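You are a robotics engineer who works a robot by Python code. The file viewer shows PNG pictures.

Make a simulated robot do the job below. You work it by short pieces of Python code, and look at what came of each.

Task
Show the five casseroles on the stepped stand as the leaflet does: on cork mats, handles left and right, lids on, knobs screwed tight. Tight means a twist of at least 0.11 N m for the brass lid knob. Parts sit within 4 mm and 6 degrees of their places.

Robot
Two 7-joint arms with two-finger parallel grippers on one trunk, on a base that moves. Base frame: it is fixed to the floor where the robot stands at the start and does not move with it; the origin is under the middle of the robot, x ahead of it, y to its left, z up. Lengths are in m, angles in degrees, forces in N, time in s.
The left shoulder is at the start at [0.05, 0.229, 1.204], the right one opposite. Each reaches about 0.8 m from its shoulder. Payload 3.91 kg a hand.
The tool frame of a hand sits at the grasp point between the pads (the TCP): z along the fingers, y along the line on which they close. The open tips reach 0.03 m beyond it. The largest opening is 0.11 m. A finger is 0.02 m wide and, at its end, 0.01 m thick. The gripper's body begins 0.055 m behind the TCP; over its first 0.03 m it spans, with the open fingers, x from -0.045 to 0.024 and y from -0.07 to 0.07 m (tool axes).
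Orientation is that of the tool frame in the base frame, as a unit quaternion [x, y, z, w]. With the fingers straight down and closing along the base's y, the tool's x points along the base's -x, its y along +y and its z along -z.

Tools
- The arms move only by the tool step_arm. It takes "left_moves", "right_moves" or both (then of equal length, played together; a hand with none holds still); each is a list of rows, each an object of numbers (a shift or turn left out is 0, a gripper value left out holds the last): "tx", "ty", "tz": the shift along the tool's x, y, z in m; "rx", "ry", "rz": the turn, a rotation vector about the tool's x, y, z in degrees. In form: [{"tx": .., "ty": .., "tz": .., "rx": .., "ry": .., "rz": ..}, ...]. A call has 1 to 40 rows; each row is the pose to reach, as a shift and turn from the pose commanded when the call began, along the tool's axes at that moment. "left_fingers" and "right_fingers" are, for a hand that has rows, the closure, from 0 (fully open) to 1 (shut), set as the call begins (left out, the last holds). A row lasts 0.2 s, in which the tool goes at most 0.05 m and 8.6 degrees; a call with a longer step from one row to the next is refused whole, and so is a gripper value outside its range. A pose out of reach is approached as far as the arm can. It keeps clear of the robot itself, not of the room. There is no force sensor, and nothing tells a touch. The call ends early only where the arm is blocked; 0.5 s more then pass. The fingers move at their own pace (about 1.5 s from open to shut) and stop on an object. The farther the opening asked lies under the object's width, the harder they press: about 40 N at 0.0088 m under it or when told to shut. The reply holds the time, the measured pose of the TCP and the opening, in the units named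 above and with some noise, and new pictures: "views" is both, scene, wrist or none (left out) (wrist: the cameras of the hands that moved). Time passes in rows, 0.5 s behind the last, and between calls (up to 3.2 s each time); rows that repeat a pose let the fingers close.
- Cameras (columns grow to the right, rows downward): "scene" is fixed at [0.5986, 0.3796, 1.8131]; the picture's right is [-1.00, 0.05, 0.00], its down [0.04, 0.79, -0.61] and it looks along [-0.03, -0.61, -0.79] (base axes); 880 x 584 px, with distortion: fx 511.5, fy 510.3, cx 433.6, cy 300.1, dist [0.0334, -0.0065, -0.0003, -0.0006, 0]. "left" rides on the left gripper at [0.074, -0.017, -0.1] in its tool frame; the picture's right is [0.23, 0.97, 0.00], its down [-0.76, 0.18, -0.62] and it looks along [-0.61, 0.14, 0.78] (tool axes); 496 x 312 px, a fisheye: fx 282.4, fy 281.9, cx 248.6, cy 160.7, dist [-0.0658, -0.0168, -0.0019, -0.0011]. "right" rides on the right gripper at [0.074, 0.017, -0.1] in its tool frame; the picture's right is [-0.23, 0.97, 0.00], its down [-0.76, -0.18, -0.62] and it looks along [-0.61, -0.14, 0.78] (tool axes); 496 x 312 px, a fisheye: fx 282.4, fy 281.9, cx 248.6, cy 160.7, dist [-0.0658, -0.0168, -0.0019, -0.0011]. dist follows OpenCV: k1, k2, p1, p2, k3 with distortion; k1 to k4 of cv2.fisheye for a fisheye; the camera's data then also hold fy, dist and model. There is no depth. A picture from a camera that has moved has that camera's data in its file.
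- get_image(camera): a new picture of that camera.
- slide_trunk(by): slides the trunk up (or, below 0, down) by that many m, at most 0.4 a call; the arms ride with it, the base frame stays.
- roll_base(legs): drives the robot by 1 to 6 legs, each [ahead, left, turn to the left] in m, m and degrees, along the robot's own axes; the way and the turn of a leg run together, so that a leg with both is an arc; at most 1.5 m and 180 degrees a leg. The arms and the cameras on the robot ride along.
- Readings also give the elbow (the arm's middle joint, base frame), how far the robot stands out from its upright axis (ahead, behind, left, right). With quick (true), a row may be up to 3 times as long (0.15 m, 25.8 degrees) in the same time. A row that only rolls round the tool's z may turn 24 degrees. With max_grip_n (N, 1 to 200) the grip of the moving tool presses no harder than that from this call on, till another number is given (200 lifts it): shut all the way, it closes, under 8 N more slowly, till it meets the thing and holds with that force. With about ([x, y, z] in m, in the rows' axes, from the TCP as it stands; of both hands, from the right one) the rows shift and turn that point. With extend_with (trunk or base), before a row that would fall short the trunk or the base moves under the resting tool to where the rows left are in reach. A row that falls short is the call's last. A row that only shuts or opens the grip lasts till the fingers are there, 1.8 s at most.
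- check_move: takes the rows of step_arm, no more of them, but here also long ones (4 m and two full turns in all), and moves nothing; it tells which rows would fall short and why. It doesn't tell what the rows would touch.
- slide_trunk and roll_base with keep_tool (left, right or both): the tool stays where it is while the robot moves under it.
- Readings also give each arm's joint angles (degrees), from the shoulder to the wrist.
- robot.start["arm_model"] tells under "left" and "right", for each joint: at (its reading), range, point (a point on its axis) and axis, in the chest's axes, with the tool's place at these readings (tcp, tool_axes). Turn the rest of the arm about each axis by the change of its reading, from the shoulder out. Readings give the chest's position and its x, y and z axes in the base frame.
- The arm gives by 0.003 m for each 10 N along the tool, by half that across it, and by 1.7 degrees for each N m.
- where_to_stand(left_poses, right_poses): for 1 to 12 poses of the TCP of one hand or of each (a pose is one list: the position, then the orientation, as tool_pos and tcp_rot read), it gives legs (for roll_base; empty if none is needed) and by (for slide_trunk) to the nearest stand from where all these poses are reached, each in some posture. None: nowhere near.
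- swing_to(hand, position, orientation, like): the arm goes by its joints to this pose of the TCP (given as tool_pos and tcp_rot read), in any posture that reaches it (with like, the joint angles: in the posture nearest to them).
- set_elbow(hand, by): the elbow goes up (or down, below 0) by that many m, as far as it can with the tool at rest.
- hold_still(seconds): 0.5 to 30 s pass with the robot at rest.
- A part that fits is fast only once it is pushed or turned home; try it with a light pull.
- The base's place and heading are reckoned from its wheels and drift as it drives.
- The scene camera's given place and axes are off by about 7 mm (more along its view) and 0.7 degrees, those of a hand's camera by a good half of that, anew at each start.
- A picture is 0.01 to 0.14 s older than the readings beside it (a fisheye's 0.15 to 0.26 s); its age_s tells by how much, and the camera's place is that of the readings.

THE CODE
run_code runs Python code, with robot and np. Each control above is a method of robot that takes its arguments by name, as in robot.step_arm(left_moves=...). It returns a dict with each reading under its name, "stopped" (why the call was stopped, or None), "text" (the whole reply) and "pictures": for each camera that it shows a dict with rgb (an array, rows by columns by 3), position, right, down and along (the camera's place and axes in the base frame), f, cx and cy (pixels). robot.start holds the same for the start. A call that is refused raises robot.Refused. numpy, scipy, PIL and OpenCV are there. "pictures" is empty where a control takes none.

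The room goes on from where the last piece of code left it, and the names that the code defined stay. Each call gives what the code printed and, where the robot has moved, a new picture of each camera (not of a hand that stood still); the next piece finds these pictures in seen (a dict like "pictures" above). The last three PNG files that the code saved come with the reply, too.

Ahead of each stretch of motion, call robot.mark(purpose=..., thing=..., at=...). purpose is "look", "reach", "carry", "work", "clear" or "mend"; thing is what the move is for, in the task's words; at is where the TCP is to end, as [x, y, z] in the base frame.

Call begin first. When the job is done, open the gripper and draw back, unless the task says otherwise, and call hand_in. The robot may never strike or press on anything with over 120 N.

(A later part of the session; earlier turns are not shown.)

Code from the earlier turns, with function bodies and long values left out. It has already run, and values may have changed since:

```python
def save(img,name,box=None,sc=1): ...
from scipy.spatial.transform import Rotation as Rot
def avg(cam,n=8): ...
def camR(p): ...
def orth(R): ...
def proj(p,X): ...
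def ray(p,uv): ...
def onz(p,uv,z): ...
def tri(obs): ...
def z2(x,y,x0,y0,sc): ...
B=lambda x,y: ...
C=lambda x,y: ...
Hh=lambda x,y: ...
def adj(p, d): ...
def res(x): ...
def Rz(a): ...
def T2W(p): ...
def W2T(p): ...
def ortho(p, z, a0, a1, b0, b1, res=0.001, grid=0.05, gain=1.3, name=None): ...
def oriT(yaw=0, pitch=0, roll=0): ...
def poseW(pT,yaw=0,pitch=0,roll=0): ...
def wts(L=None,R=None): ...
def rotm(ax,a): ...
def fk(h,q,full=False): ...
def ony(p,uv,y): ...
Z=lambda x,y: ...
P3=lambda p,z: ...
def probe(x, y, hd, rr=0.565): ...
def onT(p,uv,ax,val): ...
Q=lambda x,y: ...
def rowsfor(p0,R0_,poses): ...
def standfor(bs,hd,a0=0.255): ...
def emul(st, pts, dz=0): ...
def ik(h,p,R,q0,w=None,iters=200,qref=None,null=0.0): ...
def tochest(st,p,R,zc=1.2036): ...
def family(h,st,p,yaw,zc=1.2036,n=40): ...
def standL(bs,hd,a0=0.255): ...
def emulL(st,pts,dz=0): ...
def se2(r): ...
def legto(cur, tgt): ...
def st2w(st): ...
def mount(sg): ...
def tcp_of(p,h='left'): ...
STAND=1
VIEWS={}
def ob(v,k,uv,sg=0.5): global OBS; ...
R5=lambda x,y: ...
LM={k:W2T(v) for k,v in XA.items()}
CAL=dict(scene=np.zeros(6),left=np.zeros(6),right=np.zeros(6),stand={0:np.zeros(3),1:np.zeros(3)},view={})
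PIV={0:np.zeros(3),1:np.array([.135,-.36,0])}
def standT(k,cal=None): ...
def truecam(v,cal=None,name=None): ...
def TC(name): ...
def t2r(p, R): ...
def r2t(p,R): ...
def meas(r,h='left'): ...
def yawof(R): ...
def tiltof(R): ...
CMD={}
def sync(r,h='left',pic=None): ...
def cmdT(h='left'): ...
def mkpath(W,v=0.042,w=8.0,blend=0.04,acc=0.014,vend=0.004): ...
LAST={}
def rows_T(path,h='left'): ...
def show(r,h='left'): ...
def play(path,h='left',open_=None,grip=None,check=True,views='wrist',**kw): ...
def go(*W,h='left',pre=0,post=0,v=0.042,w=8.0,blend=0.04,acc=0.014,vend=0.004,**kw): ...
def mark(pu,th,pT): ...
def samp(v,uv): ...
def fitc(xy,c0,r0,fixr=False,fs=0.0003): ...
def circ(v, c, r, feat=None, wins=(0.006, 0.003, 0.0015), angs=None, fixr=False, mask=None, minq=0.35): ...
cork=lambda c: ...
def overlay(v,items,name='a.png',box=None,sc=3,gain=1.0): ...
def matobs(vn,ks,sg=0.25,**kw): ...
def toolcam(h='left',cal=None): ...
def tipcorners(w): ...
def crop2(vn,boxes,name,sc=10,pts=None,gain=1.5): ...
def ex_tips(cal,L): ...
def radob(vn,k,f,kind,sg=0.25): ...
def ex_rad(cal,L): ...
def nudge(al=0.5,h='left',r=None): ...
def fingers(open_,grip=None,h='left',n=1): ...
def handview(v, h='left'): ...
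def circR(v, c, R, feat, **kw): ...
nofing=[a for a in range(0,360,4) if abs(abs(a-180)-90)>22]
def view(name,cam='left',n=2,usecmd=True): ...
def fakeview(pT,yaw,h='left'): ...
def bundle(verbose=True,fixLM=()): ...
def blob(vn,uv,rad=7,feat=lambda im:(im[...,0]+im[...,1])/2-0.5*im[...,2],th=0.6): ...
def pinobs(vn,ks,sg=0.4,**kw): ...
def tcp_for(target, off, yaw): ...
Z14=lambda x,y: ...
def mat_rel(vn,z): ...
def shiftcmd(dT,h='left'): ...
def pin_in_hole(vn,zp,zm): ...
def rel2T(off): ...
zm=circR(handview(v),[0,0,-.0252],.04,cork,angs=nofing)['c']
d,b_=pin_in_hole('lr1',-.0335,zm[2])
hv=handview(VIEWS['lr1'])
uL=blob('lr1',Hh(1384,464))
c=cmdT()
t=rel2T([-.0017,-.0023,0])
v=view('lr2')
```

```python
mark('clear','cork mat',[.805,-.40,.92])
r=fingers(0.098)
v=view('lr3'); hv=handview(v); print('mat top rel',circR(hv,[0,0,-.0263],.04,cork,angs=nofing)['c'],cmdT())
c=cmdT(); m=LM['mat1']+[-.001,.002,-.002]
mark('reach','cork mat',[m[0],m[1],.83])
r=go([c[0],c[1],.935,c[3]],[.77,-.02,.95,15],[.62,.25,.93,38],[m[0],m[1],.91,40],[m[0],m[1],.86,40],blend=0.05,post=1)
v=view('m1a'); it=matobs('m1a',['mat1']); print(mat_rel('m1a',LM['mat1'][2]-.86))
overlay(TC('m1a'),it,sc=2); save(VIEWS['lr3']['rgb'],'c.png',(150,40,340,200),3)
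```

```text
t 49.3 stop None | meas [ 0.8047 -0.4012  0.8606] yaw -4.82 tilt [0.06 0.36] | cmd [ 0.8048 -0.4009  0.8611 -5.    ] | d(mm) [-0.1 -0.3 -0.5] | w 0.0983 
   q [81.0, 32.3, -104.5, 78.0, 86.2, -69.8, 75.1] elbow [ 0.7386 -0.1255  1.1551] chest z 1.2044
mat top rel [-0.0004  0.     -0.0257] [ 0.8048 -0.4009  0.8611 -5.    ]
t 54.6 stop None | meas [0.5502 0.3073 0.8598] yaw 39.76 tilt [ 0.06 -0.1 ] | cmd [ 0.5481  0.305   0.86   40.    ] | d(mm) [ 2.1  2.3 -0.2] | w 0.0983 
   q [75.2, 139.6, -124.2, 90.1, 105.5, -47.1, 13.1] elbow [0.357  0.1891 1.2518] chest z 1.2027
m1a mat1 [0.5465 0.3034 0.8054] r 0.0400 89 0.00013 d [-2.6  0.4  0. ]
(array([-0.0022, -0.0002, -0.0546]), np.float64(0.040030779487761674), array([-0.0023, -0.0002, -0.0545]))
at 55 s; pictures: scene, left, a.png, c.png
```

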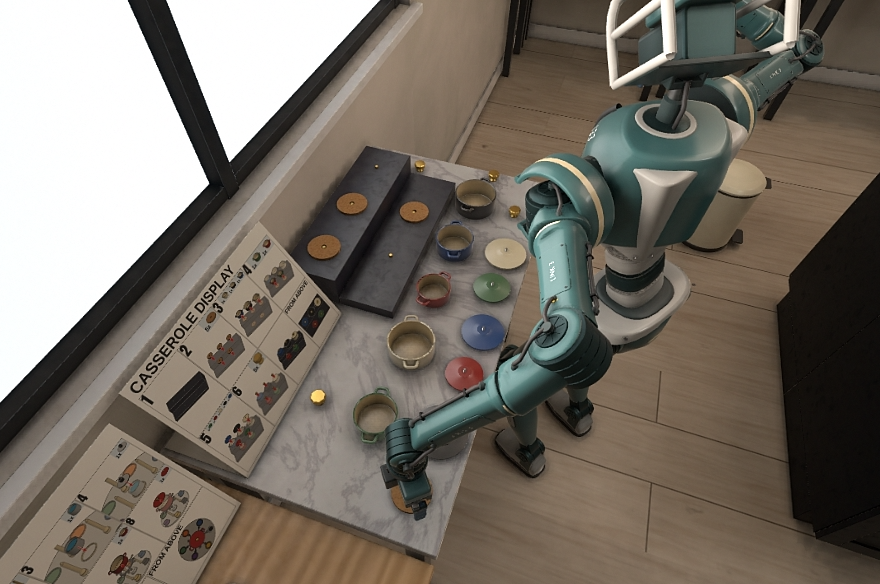

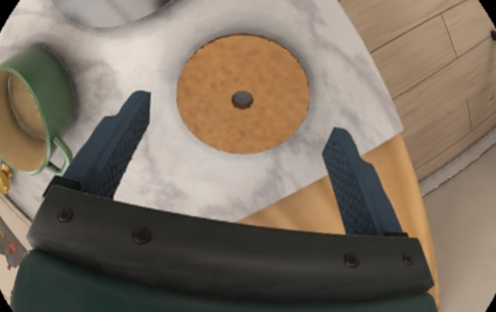

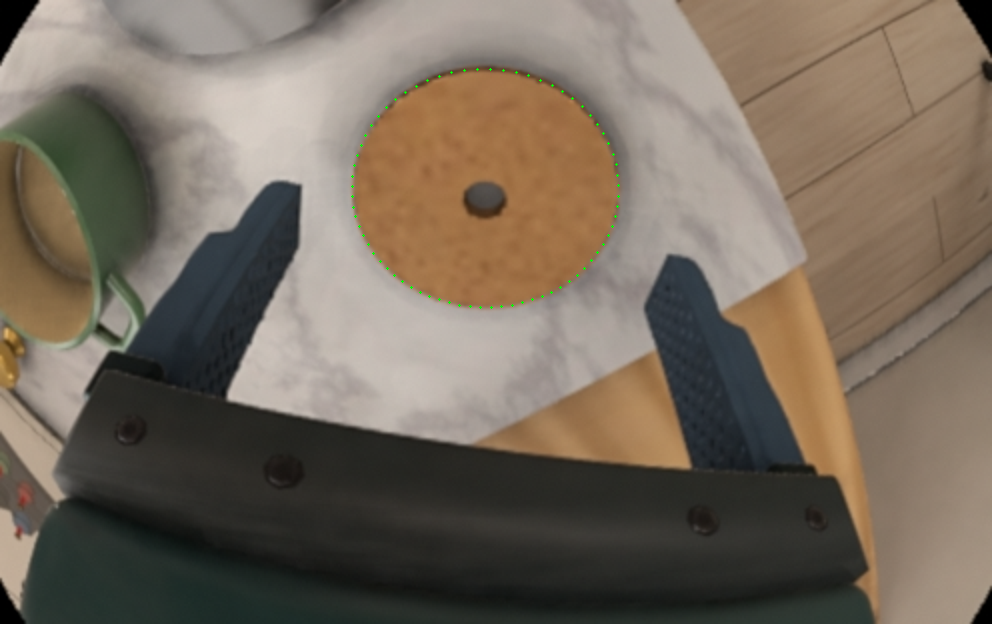

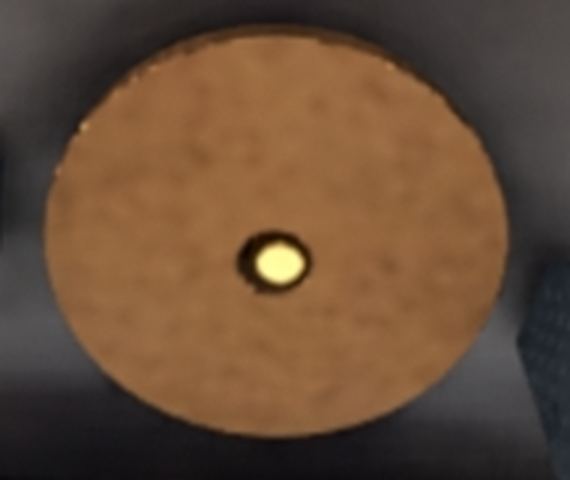

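```python
m=rel2T(mat_rel('m1a',-.0546)[2])
r=go([m[0],m[1],m[2]+.0258,40])
r=fingers(0,15)
v=view('m1c'); zm=circR(handview(v),[0,0,-.0252],.04,cork,angs=nofing)['c']; print(zm)
t=LM['pinLL']+[-.0015,-.001,0]; mark('carry','cork mat',[t[0],t[1],.86])
c=cmdT()
r=go([c[0],c[1],.935,40],[.72,.1,.95,20],[t[0],t[1],.94,0],[t[0],t[1],t[2]+.0335,0],blend=0.045,post=1)
v=view('ll1'); d,b_=pin_in_hole('ll1',-.0335,zm[2]); print(d)
overlay(TC('ll1'),[(LM[k],.0045) for k in ('pinLL','pinLR')],'a.png',sc=2);
```

```text
t 55.5 stop None | meas [0.5494 0.3039 0.8304] yaw 39.76 tilt [ 0.12 -0.19] | cmd [ 0.5465  0.3033  0.8313 40.    ] | d(mm) [ 2.9  0.5 -0.9] | w 0.0983 
   q [78.9, 137.5, -129.4, 87.9, 104.2, -44.1, 13.6] elbow [0.3652 0.1916 1.2337] chest z 1.2028
t 58.0 stop None | meas [0.5496 0.3038 0.8305] yaw 39.76 tilt [ 0.06 -0.1 ] | cmd [ 0.5465  0.3033  0.8313 40.    ] | d(mm) [ 3.1  0.5 -0.8] | w 0.0739 
   q [78.9, 137.5, -129.4, 87.9, 104.1, -44.1, 13.7] elbow [0.3672 0.1954 1.2329] chest z 1.2028
[-0.0001  0.     -0.0258]
t 62.9 stop None | meas [ 0.8061 -0.2303  0.8658] yaw -0.01 tilt [ 0.05 -0.22] | cmd [ 0.8053 -0.2305  0.8663  0.    ] | d(mm) [ 0.8  0.3 -0.5] | w 0.0739 
   q [46.4, 60.1, -60.4, 100.2, 68.3, -84.2, 68.3] elbow [0.6764 0.0401 1.0937] chest z 1.2026
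hole [ 0.0005  0.     -0.0258] 0.0062846898034104315 pin [-0.0003  0.0012 -0.0335] 21 2.0813699650266276e-05
[-0.0008  0.0012]
at 63 s; pictures: scene, left, b.png, a.png
```

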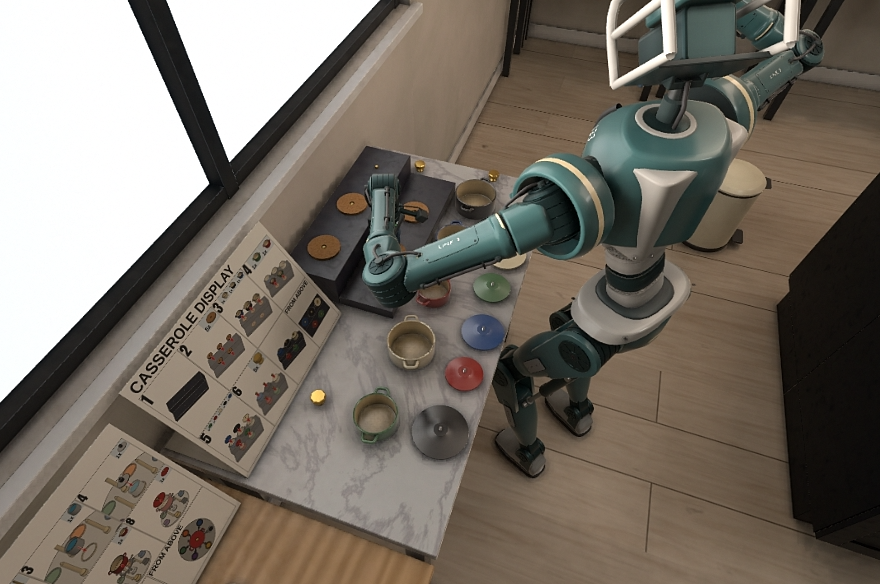

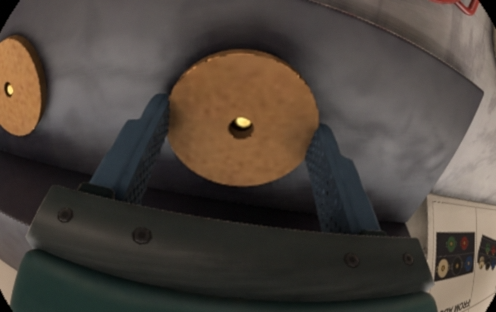

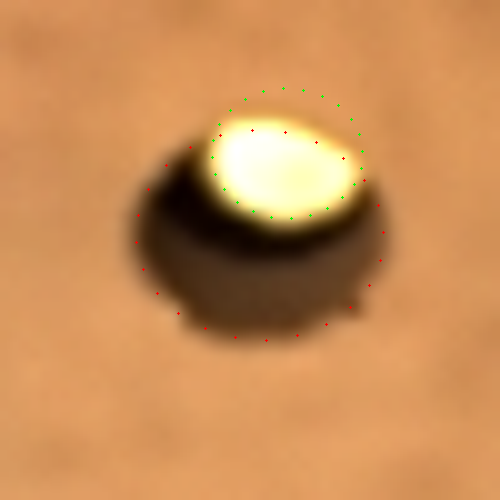

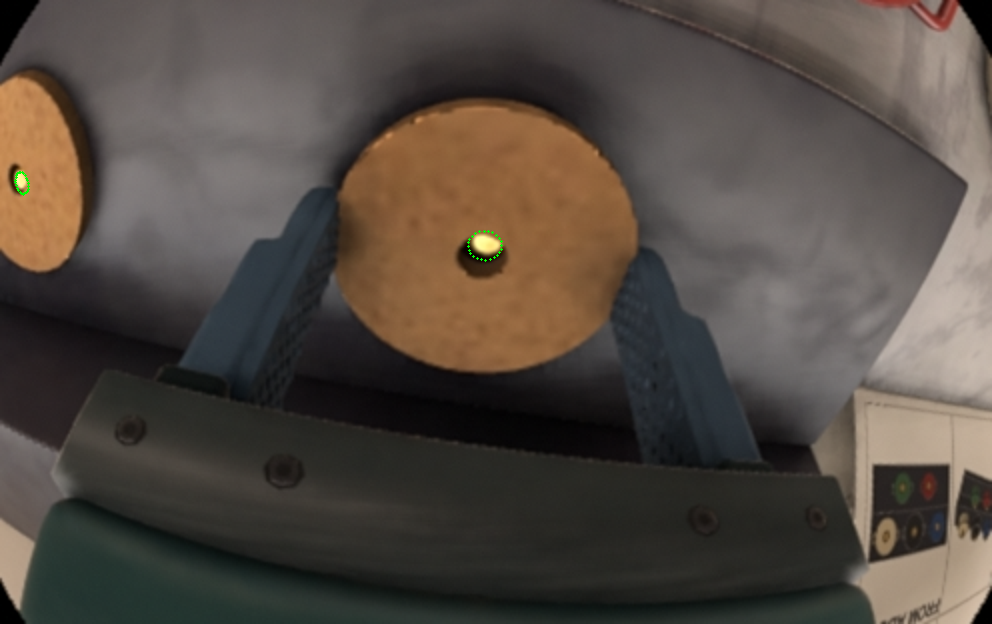

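```python
ob('ll1','pinLR',blob('ll1',(10,90),rad=5),.6); ob('ll1','pinLL',b_['uv'],.6)
c=cmdT(); t=rel2T([-.0008,.0009,0])
r=go([t[0],t[1],c[2]-.0003,c[3]],[t[0],t[1],c[2]-.0052,c[3]],blend=0.001,v=0.004,acc=0.003)
v=view('ll2'); overlay(v,[],'a.png',box=(150,40,340,200),sc=3,gain=1.5);
# the sill, from the earlier views
for vn in ('L1',):
    tv=TC(vn)
    for a in (1.02,1.04,1.06): print(a,onT(tv,[Hh(1275,765),Hh(1480,650)],0,a)[:,2],onT(TC('S0'),[Q(700,250),Q(450,560)],0,a)[:,2],onT(TC('S0'),[Q(700,285),Q(450,595)],0,a)[:,2])
save(VIEWS['L1']['rgb'],'b.png',(400,170,496,312),7)
save(VIEWS['S0']['rgb'],'c.png',(250,30,400,230),5)
```

```text
t 63.8 stop None | meas [ 0.8046 -0.2296  0.8611] yaw -0.01 tilt [ 0.05 -0.22] | cmd [ 0.8045 -0.2296  0.8611  0.    ] | d(mm) [0.1 0.  0. ] | w 0.0739 
   q [45.8, 60.1, -60.5, 100.2, 68.0, -83.6, 68.4] elbow [0.6779 0.0395 1.0925] chest z 1.2026
1.02 [1.0383 1.0337] [1.1043 1.0995] [1.0801 1.079 ]
1.04 [1.0295 1.0247] [1.081 1.076] [1.0559 1.0548]
1.06 [1.0206 1.0157] [1.0577 1.0525] [1.0318 1.0307]
at 64 s; pictures: scene, left, a.png, b.png, c.png
```

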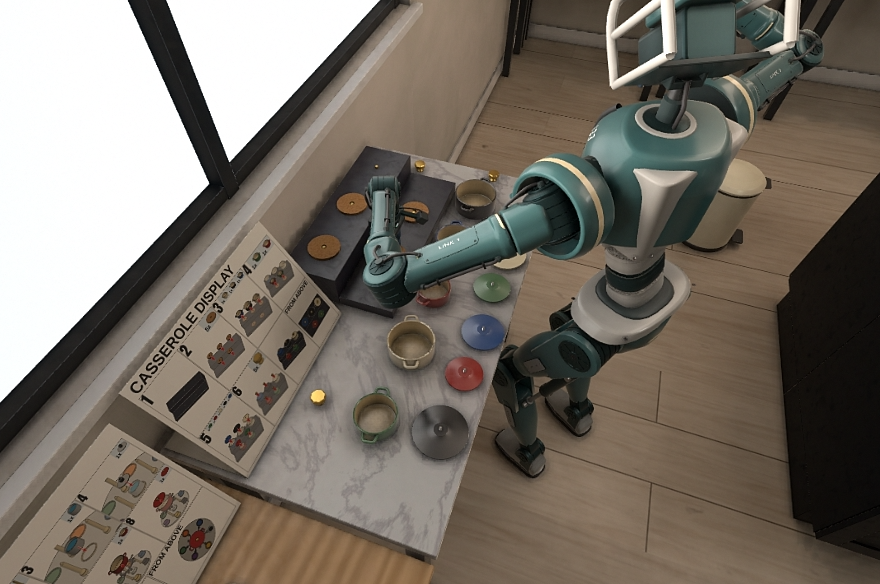

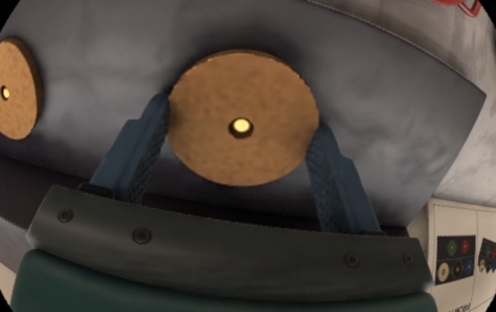

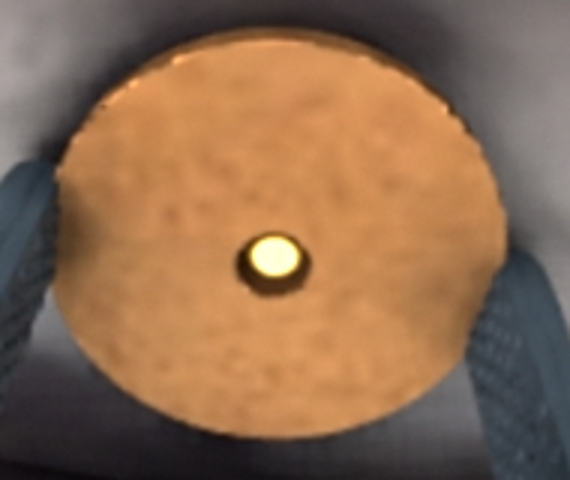

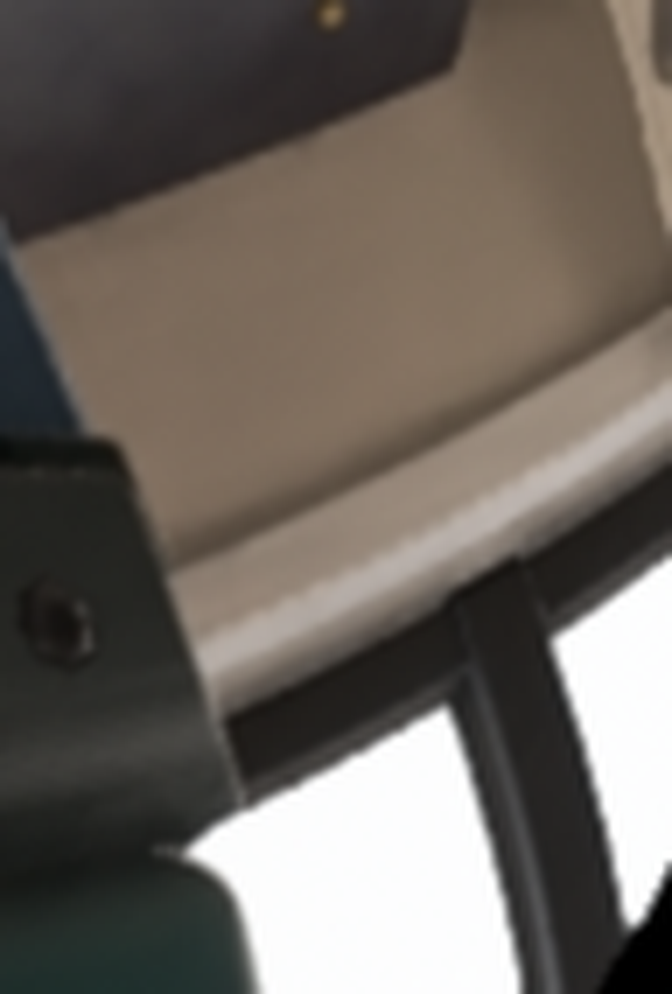

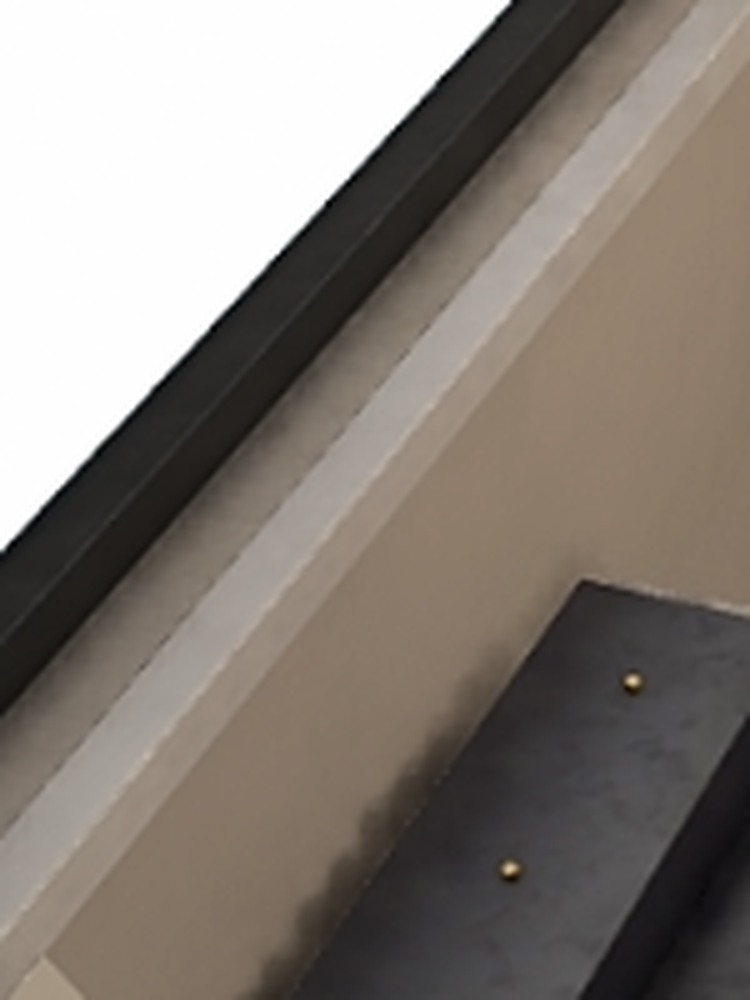

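```python
mark('clear','cork mat',[.805,-.23,.95])
r=fingers(0.098)
v=view('ll3'); print('mat top rel',circR(handview(v),[0,0,-.0263],.04,cork,angs=nofing)['c'],cmdT())
c5=lambda x,y:z2(x,y,250,30,5); b7=lambda x,y:z2(x,y,400,170,7)
for nm,us,ul in (('top',[c5(750,22),c5(375,462),c5(0,932)],[b7(200,645),b7(672,372)]),('bot',[c5(750,62),c5(400,490),c5(45,955)],[b7(170,578),b7(672,310)])):
    for a in (1.04,1.06,1.08,1.10): print(nm,a,onT(TC('S0'),us,0,a)[:,2],onT(TC('L1'),ul,0,a)[:,2])
m5=LM['mat5']; print(m5)
for yaw in (-90,90,-60):
    q=robot.where_to_stand(left_poses=[list(map(float,np.r_[t2r(p,oriT(y))[0],Rot.from_matrix(t2r(p,oriT(y))[1]).as_quat()])) for p,y in (([m5[0],m5[1],.83],yaw),([m5[0],m5[1],.95],yaw),([.946,-.48,.92],yaw))]); print(q['text'])
save(VIEWS['ll3']['rgb'],'c.png',(150,40,340,200),3)
```

```text
t 64.6 stop None | meas [ 0.8068 -0.2291  0.8621] yaw -0.01 tilt [-0.04 -0.36] | cmd [ 0.8045 -0.2296  0.8611  0.    ] | d(mm) [2.3 0.6 1. ] | w 0.0977 
   q [45.8, 60.1, -60.5, 100.0, 68.0, -83.6, 68.2] elbow [0.6805 0.0419 1.0921] chest z 1.2026
mat top rel [-0.0002  0.0001 -0.0259] [ 0.8045 -0.2296  0.8611  0.    ]
top 1.04 [1.041  1.0553 1.0515] [1.0507 1.0469]
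top 1.06 [1.0164 1.0312 1.0273] [1.0426 1.0387]
top 1.08 [0.9918 1.0071 1.003 ] [1.0345 1.0304]
top 1.1 [0.9672 0.9829 0.9788] [1.0264 1.0222]
bot 1.04 [1.0181 1.0277 1.0201] [1.0223 1.0227]
bot 1.06 [0.9928 1.0027 0.9948] [1.0132 1.0136]
bot 1.08 [0.9675 0.9777 0.9695] [1.0041 1.0046]
bot 1.1 [0.9421 0.9527 0.9443] [0.995  0.9955]
[ 0.9952 -0.6228  0.8054]
legs: [[0.6, -0.45, 0.0]]
by: 0.0
legs: [[0.6, -0.45, 0.0]]
by: 0.0
legs: [[0.6, -0.45, 0.0]]
by: 0.0
at 65 s; pictures: scene, left, c.png
```

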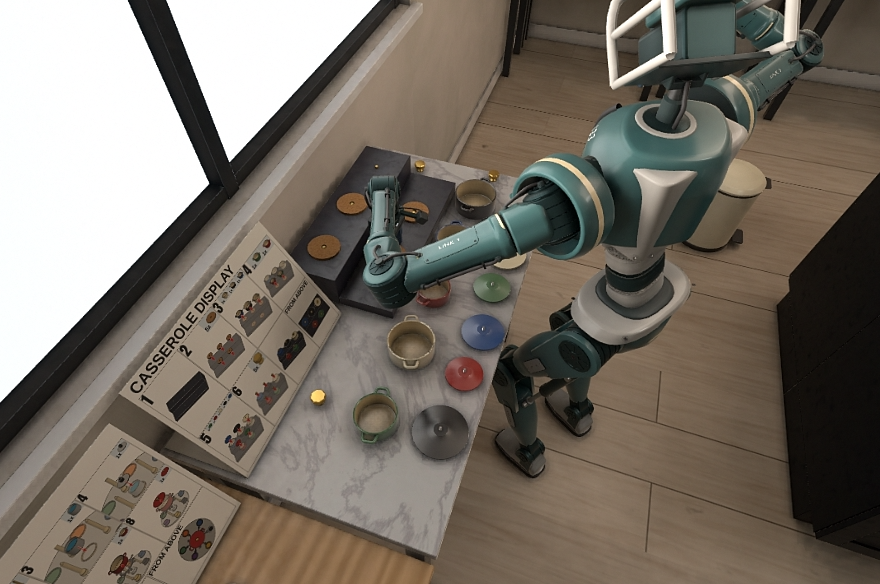

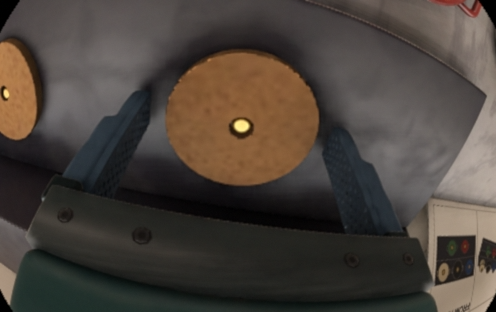

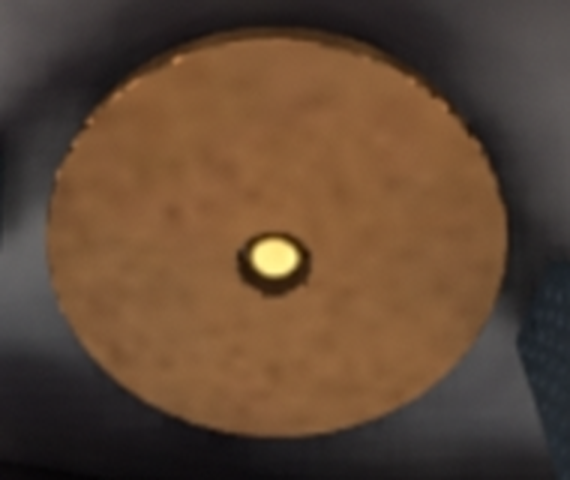

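```python
Sx=view('Sx','scene',4)
save(Sx['rgb'],'a.png',(470,230,720,490),4)
sv=TC('S0')
ax=r2t(np.array([.139,-.3592,0]),np.eye(3))[0]; hd=-56.45+22+np.degrees(CAL['stand'][1][2]); print(ax,hd)
def torob(P,ax=ax,hd=hd): return (np.array(P)-[ax[0],ax[1],0])@Rz(np.radians(hd))
for nm,uv,zs in (('knee',(497,362),(.42,.48,.54)),('kneetop',(510,346),(.42,.48,.54)),('pelvis',(572,312),(.78,.85,.9)),('pelvis2',(590,335),(.78,.85,.9)),('hipact',(575,372),(.65,.72,.78)),('toe',(497,437),(0.02,)),('heel',(543,470),(0.02,))):
    for z in zs:
        P=onT(sv,uv,2,z)[0]; print(nm,P,torob(P))
for vn,uv in (('R1',(299,11)),('R0',Hh(492,35))):
    print('leg',onT(TC(vn),uv,2,0))
```

```text
[ 0.265  -0.2754  0.    ] -32.56271477539088
knee [ 0.4866 -0.2591  0.42  ] [0.178 0.133 0.42 ]
knee [ 0.4834 -0.223   0.48  ] [0.1558 0.1618 0.48  ]
knee [ 0.4803 -0.1868  0.54  ] [0.1337 0.1906 0.54  ]
kneetop [ 0.4624 -0.3302  0.42  ] [0.1958 0.0601 0.42  ]
kneetop [ 0.4603 -0.2909  0.48  ] [0.1729 0.092  0.48  ]
kneetop [ 0.4582 -0.2517  0.54  ] [0.15  0.124 0.54 ]
pelvis [ 0.3284 -0.243   0.78  ] [0.0359 0.0614 0.78  ]
pelvis [ 0.3342 -0.1871  0.85  ] [0.0107 0.1116 0.85  ]
pelvis [ 0.3383 -0.1472  0.9   ] [-0.0073  0.1475  0.9   ]
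pelvis2 [ 0.2758 -0.1888  0.78  ] [-0.0376  0.0788  0.78  ]
pelvis2 [ 0.2852 -0.1366  0.85  ] [-0.0578  0.1278  0.85  ]
pelvis2 [ 0.2919 -0.0993  0.9   ] [-0.0722  0.1628  0.9   ]
hipact [ 0.2775 -0.1581  0.65  ] [-0.0526  0.1056  0.65  ]
hipact [ 0.2857 -0.1136  0.72  ] [-0.0696  0.1475  0.72  ]
hipact [ 0.2928 -0.0755  0.78  ] [-0.0842  0.1834  0.78  ]
toe [ 0.4271 -0.1945  0.02  ] [0.093  0.1555 0.02  ]
heel [ 0.2445 -0.131   0.02  ] [-0.0951  0.1107  0.02  ]
leg [[ 0.5069 -0.6436  0.    ]]
leg [[ 0.5197 -0.6225  0.    ]]
at 65 s; pictures: a.png
```

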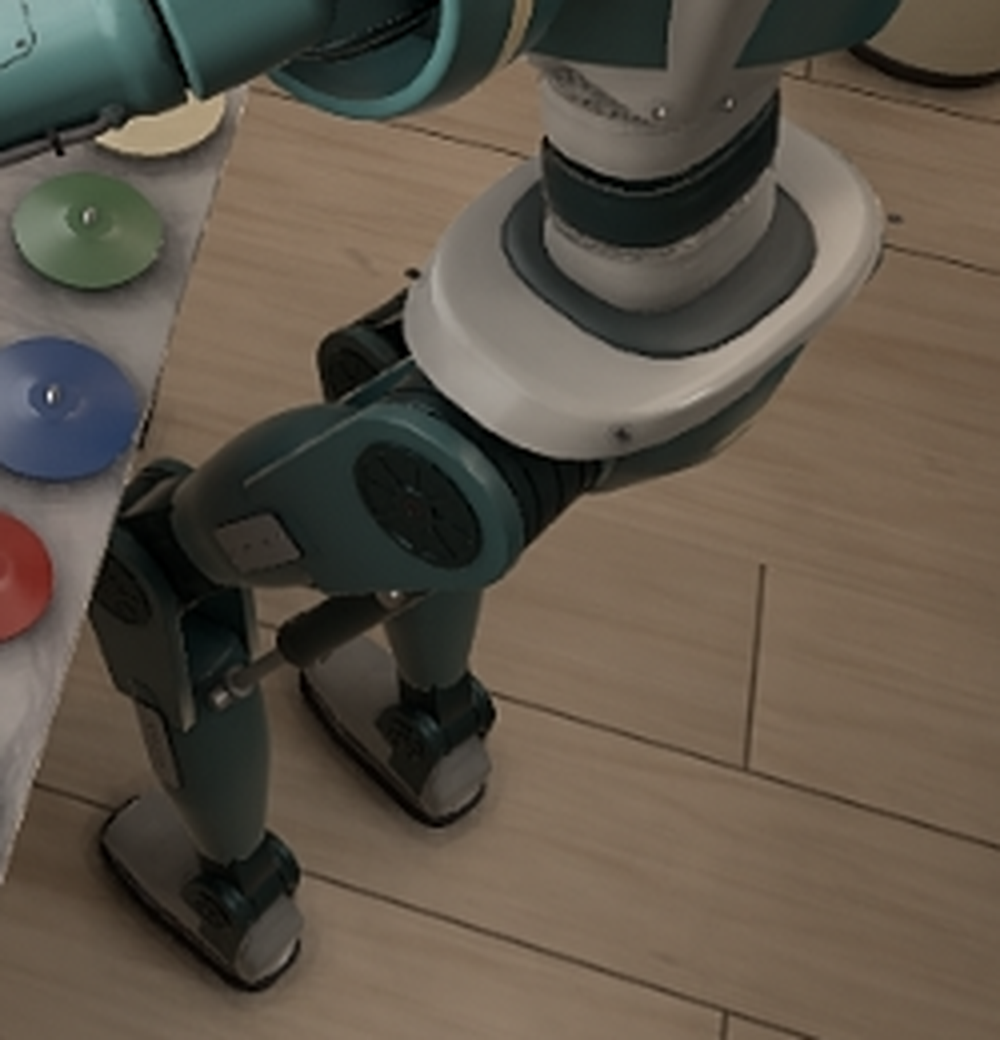

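```python
save(np.clip(Sx['rgb']*3.0,0,255).astype(np.uint8),'a.png',(640,100,880,584),2.2)
print('cab floor',onT(sv,[(778,305),(797,520),(815,545)],2,0))
print('bin',onT(sv,[(705,250)],2,0))
def W_(p,yaw,pitch=0):
    pp,R=t2r(p,oriT(yaw,pitch)); return list(map(float,np.r_[pp,Rot.from_matrix(R).as_quat()]))
def curstand():
    r=LAST['r']; p=r2t(np.r_[r['chest position'][:2],0],np.eye(3))[0]; X=np.array(r['chest axes'][0]); 
    h=np.degrees(np.arctan2(*( (np.array(r['chest axes'])[:,0])[[1,0]] )))
    return np.array([p[0],p[1],h+22+np.degrees(CAL['stand'][STAND][2])])
print(curstand())
def emul2(st,pts,dz=0,h='left'):
    cs=curstand(); ps=[]
    for w_ in pts:
        Rr=Rz(np.radians(cs[2]-st[2])); p=Rr@(np.array(w_[:3])-[st[0],st[1],dz])+[cs[0],cs[1],0]
        ps.append(t2r(p,Rr@oriT(w_[3],w_[4] if len(w_)>4 else 0)))
    try:
        q=robot.check_move(**{h+'_moves':rowsfor(*CMD[h],ps)}); print('  ',q['text'])
    except robot.Refused as e: print('REF',e)
for hd,bs in ((-85,-.52),(-80,-.47)):
    S2=standL(bs,hd,0.25); print(S2)
    emul2(S2,[[.85,-.55,1.0,0,0],[.92,-.63,.95,55,18],[.94,-.635,.87,58,18],[m5[0],m5[1],.87,58,18],[m5[0],m5[1],.83,58,18],[m5[0],m5[1],.87,58,18],[.93,-.63,.96,50,18],[.94,-.48,.96,20,18],[.94,-.48,.92,20,18]])
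```

```text
cab floor [[-0.5775 -1.2008  0.    ]
 [-0.5823 -0.2572  0.    ]
 [-0.6295 -0.1938 -0.    ]]
bin [[-0.2709 -1.4423  0.    ]]
[ 0.2651 -0.2756 80.3482]
[  0.25    -0.4901 -85.    ]
   left hand would fall short: row 1, 2, 3, 4, 5, 6, 7, 8, 9 (row 1: joint 4 at its end (1 is at the shoulder); short by 0.91 m and 133.0 degrees; no clear posture reaches the last pose from here; it does with the base -0.212 m ahead and -0.212 to the left; with extend_with the robot looks for a place from which the rows are in reach)
[  0.25    -0.4605 -80.    ]
   left hand would fall short: row 1, 2, 3, 4, 5, 6, 7, 8, 9 (row 1: joint 4 at its end (1 is at the shoulder); short by 0.899 m and 129.0 degrees; no clear posture reaches the last pose from here; it does with the base -0.3 m ahead and 0.0 to the left; with extend_with the robot looks for a place from which the rows are in reach)
at 65 s; pictures: scene, a.png
```

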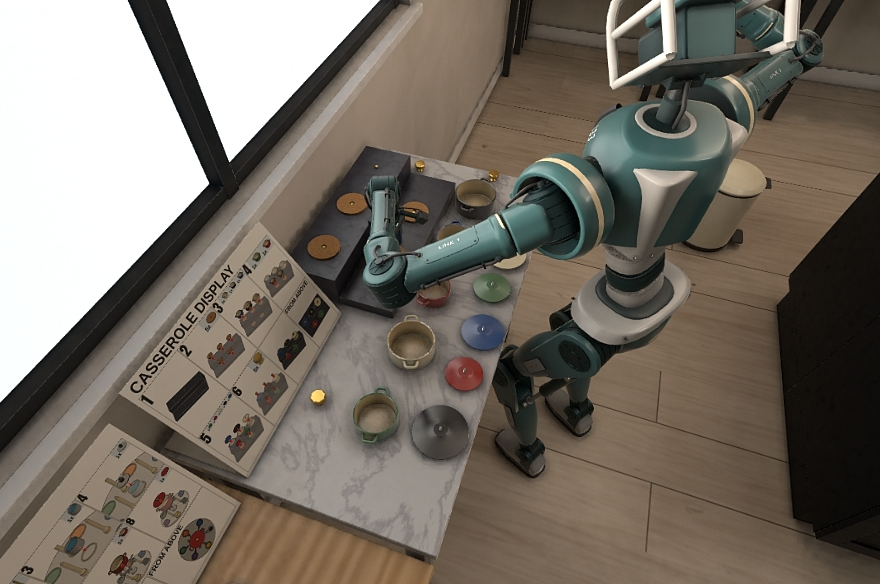

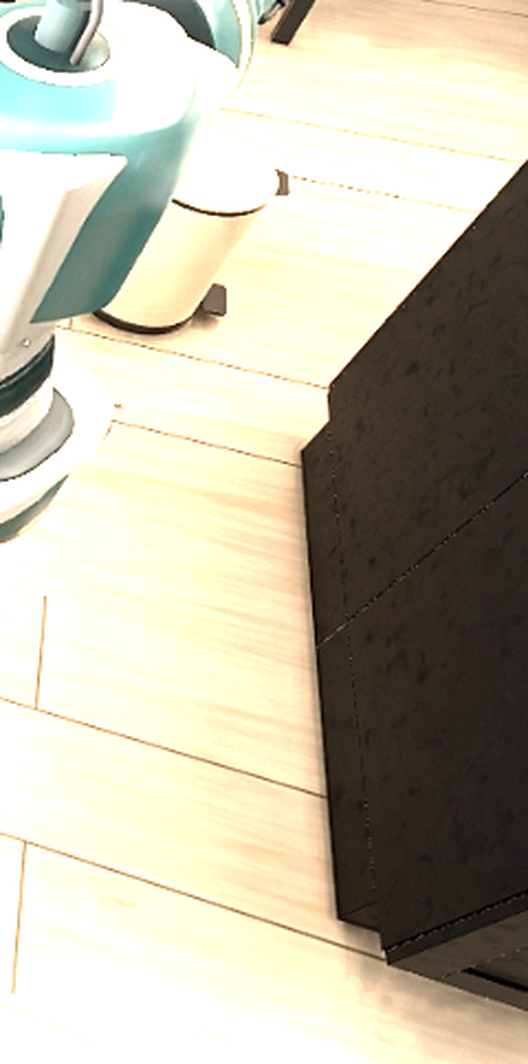

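```python
def curstand(r=None):
    r=r or LAST['r']; p=r2t(np.r_[r['chest position'][:2],0],np.eye(3))[0]; X=np.array(r['chest axes'][0])
    return np.array([p[0],p[1],np.degrees(np.arctan2(X[1],X[0]))+22+np.degrees(CAL['stand'][STAND][2])])
print(curstand())
for hd,bs in ((-85,-.52),(-80,-.47)):
    S2=standL(bs,hd,0.25); print(S2)
    emul2(S2,[[.85,-.45,1.0,-50,0],[.85,-.55,1.0,0,0],[.92,-.63,.95,55,18],[.94,-.635,.87,58,18],[m5[0],m5[1],.87,58,18],[m5[0],m5[1],.83,58,18],[m5[0],m5[1],.87,58,18],[.93,-.63,.96,50,18],[.94,-.48,.96,20,18],[.94,-.48,.92,20,18]])
```

```text
[  0.2651  -0.2756 -32.5736]
[  0.25    -0.4901 -85.    ]
   every row is in reach
[  0.25    -0.4605 -80.    ]
   every row is in reach
at 65 s; pictures: scene
```

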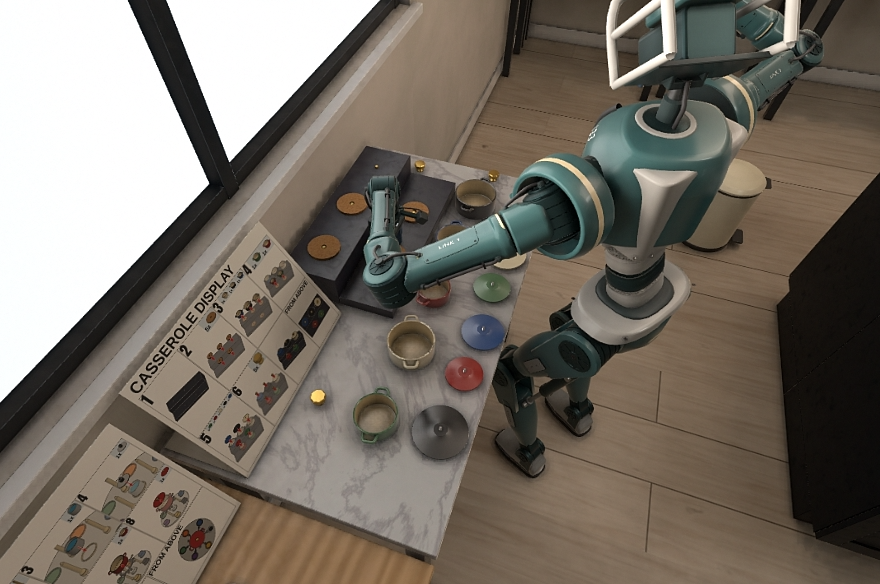

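```python
def roll(st,keep=None,via=None,corr=1.0):
    global STAND
    cs=curstand(); legs=[]; cur=cs
    for s_ in (via or [])+[st]:
        legs.append(legto(np.array(cur,float),np.array(s_,float))); cur=s_
    kw=dict(keep_tool=keep) if keep else {}
    r=robot.roll_base(legs=legs,**kw); LAST['r']=r; print('legs',legs,'stop',r['stopped'])
    Rs,ts=standT(STAND); th=CAL['stand'][STAND][2]; STAND=max(CAL['stand'])+1
    PIV[STAND]=np.r_[r['chest position'][:2],0]; d=Rs@PIV[STAND]+ts-PIV[STAND]; CAL['stand'][STAND]=np.array([d[0],d[1],th])
    pic=robot.get_image(camera='left')['pictures']['left']; sync(r,'left',pic); show(r); print('stand',curstand())
    return r
c=cmdT()
mark('reach','cork mat',[m5[0],m5[1],.83])
r=go([c[0],c[1],.96,0],[.80,-.48,1.0,10],blend=0.06)
view('s2a')
r=roll([.24,-.46,-84],keep='left',via=[[.245,-.35,-80]])
print(r['text'])
v=view('s2b')
overlay(TC('s2b'),[(LM[k],.0045) for k in ('pinUR','pinUM','pinLR')]+[(LM['mat5'],.04)],'a.png');
```

```text
t 67.3 stop None | meas [ 0.8002 -0.4796  0.9988] yaw 9.88 tilt [-0.14  0.08] | cmd [ 0.8  -0.48  1.   10.  ] | d(mm) [ 0.2  0.4 -1.2] | w 0.0977 
   q [72.6, 17.9, -61.6, 69.4, 65.9, -104.5, 86.8] elbow [ 0.7153 -0.1979  1.1221] chest z 1.2026
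legs [[0.05219027515644083, -0.05972031916161304, -47.426386547356415], [0.1082556050795119, -0.020264496477692, -4.0]] stop stopped in leg 1: the robot was blocked (the scanner: something stands in the base's way); the commanded pose is now the measured one
t 70.6 stop stopped in leg 1: the robot was blocked (the scanner: something stands in the base's way); the commanded pose is now the measured one | meas [ 0.7981 -0.4826  0.9997] yaw 9.41 tilt [ 0.18 -0.19] | cmd [ 0.7992 -0.4821  0.9998  9.4438] | d(mm) [-1.1 -0.5 -0.1] | w 0.0977 
   q [70.3, 27.5, -60.2, 78.8, 68.0, -105.3, 90.8] elbow [ 0.7368 -0.1978  1.1166] chest z 1.2026
stand [  0.2655  -0.2838 -37.7076]
t: 70.6
left_tool_pos: [0.5425, -0.7645, 0.9997]
left_tcp_rot: [0.126, 0.992, -0.002, 0.001]
left_gripper_width: 0.0977
left_joint angles: [70.3, 27.5, -60.2, 78.8, 68.0, -105.3, 90.8]
left_elbow: [0.6018, -0.4793, 1.1166]
right_tool_pos: [-0.0674, -0.7897, 1.1675]
right_tcp_rot: [0.512, 0.859, 0.0, 0.0]
right_gripper_width: 0.1098
right_joint angles: [43.9, 92.8, -10.8, 126.0, -67.3, 115.0, -140.3]
right_elbow: [-0.3115, -0.6715, 1.2258]
trunk travel left (down, up): [-0.422, 0.081]
robot x, y, heading: [0.1355, -0.3639, -61.7]
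stands out: [0.601, 0.295, 0.431, 0.602]
chest position: [0.136, -0.367, 1.2026]
chest axes: [[0.4757, -0.8796, 0.0], [0.8796, 0.4757, 0.0], [0.0, 0.0, 1.0]]
stopped in leg 1: the robot was blocked (the scanner: something stands in the base's way); the commanded pose is now the measured one
at 71 s; pictures: scene, right, left, a.png
```

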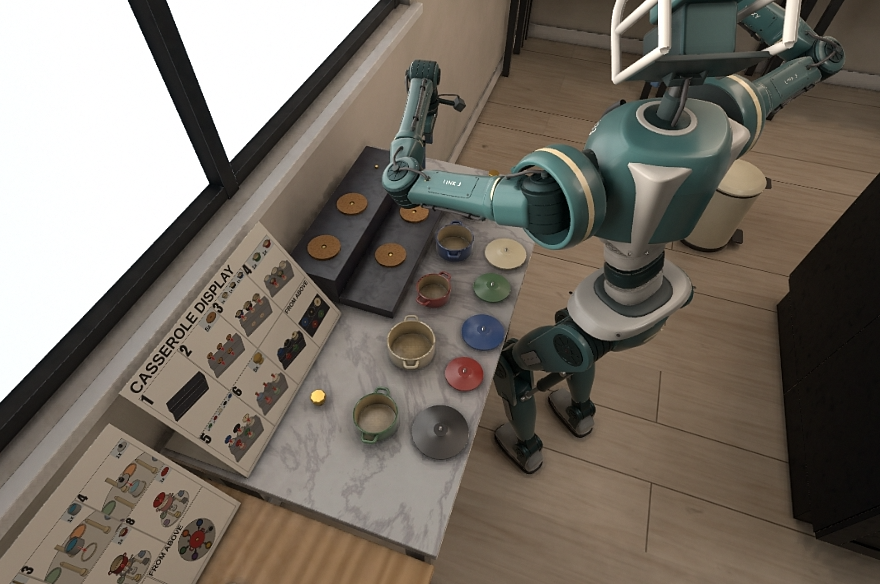

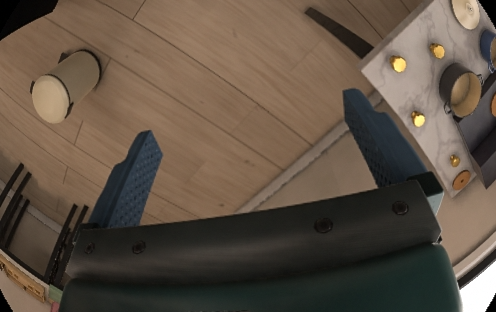

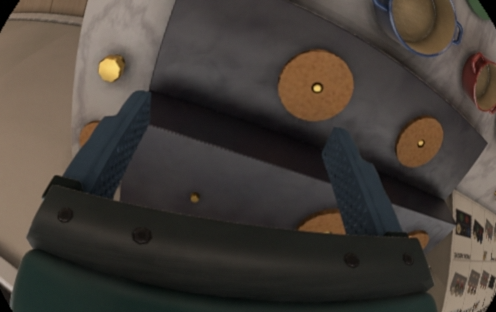

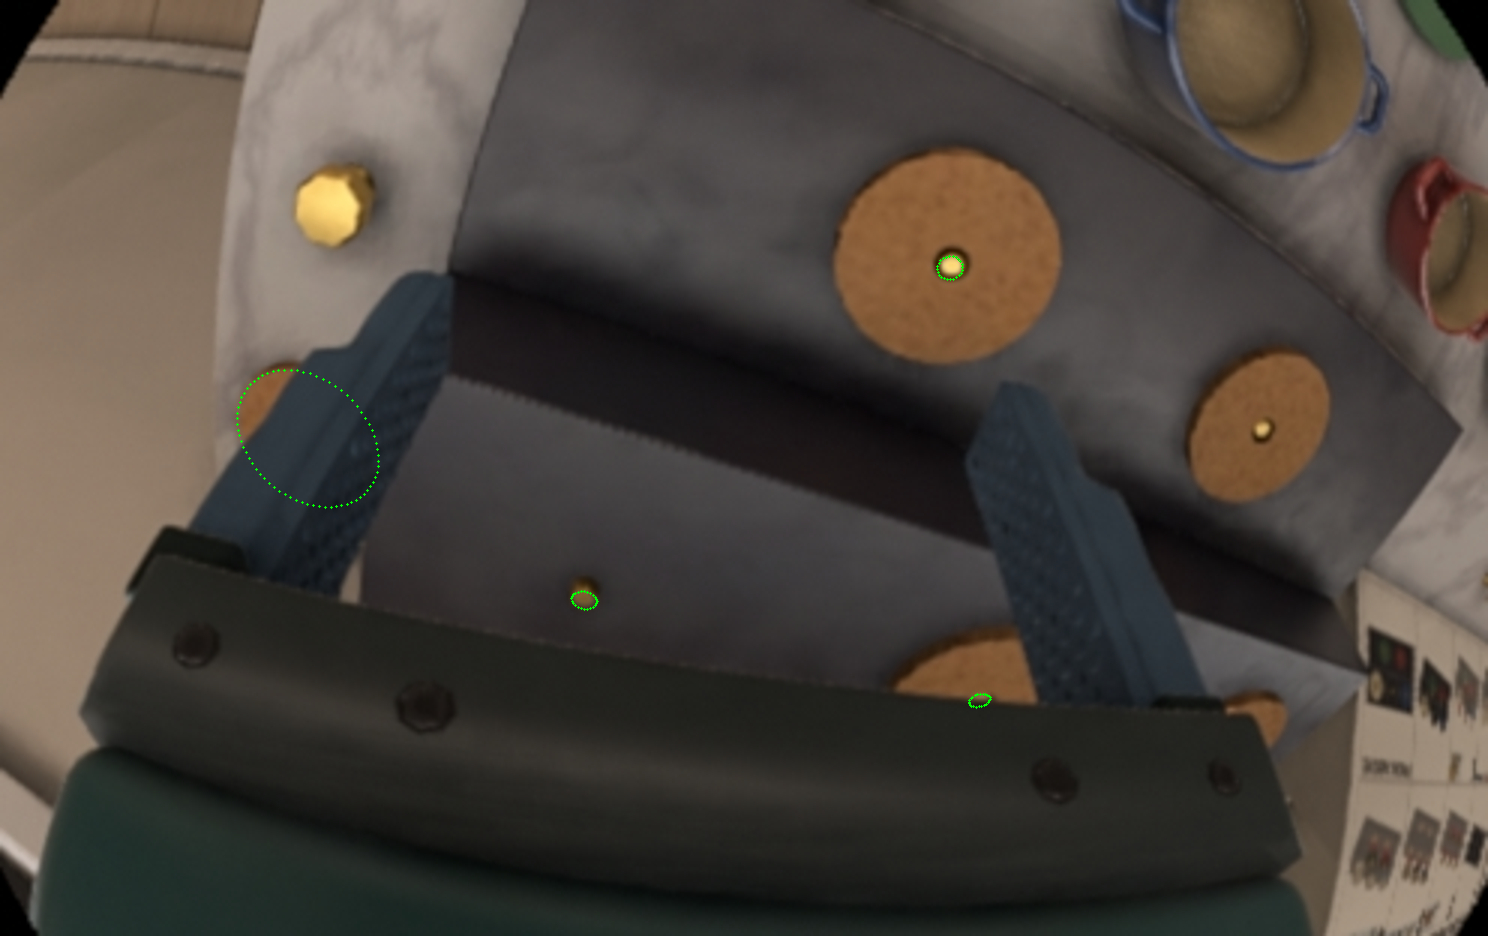

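```python
def ext(h): 
    h=np.radians(abs(h)); return 0.11*np.cos(h)+0.19*np.sin(h)
def pathclear(legs_st):
    cur=curstand(); worst=1
    for s_ in legs_st:
        lg=legto(np.array(cur,float),np.array(s_,float))
        for t in np.linspace(0.05,1,20):
            th=np.radians(lg[2])*t; d=np.array(lg[:2])*t
            if abs(th)>1e-6: d=np.array([[np.sin(th),-(1-np.cos(th))],[1-np.cos(th),np.sin(th)]])/th@d
            p=np.array(cur[:2])+Rz(np.radians(cur[2]))[:2,:2]@d; worst=min(worst,0.469-p[0]-ext(cur[2]+lg[2]*t))
        cur=s_
    return worst
print(pathclear([[.228,-.31,-40]]),pathclear([[.228,-.31,-40],[.232,-.46,-84]]))
mark('reach','cork mat',[m5[0],m5[1],.83])
r=roll([.232,-.46,-84],keep='left',via=[[.225,-.31,-40]])
v=view('s2c')
overlay(TC('s2c'),[(LM[k],.0045) for k in ('pinUR','pinUM','pinLR','pinLL')]+[(LM['mat5'],.04)],'a.png');
```

```text
0.001988563018747558 0.001988563018747558
legs [[-0.01505290720281066, -0.04580969548889359, -2.292428805035918], [0.1391218962253727, -0.06584621992830313, -44.0]] stop None
t 78.8 stop None | meas [ 0.7961 -0.5033  0.9987] yaw 6.98 tilt [ 0.34 -0.38] | cmd [ 0.7965 -0.5035  0.999   6.9845] | d(mm) [-0.4  0.2 -0.3] | w 0.0977 
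   q [51.8, 143.9, -88.1, 121.7, 107.2, -56.0, 66.3] elbow [ 0.647  -0.2908  1.3486] chest z 1.2025
stand [  0.2299  -0.457  -86.3073]
at 79 s; pictures: scene, right, left, a.png
```

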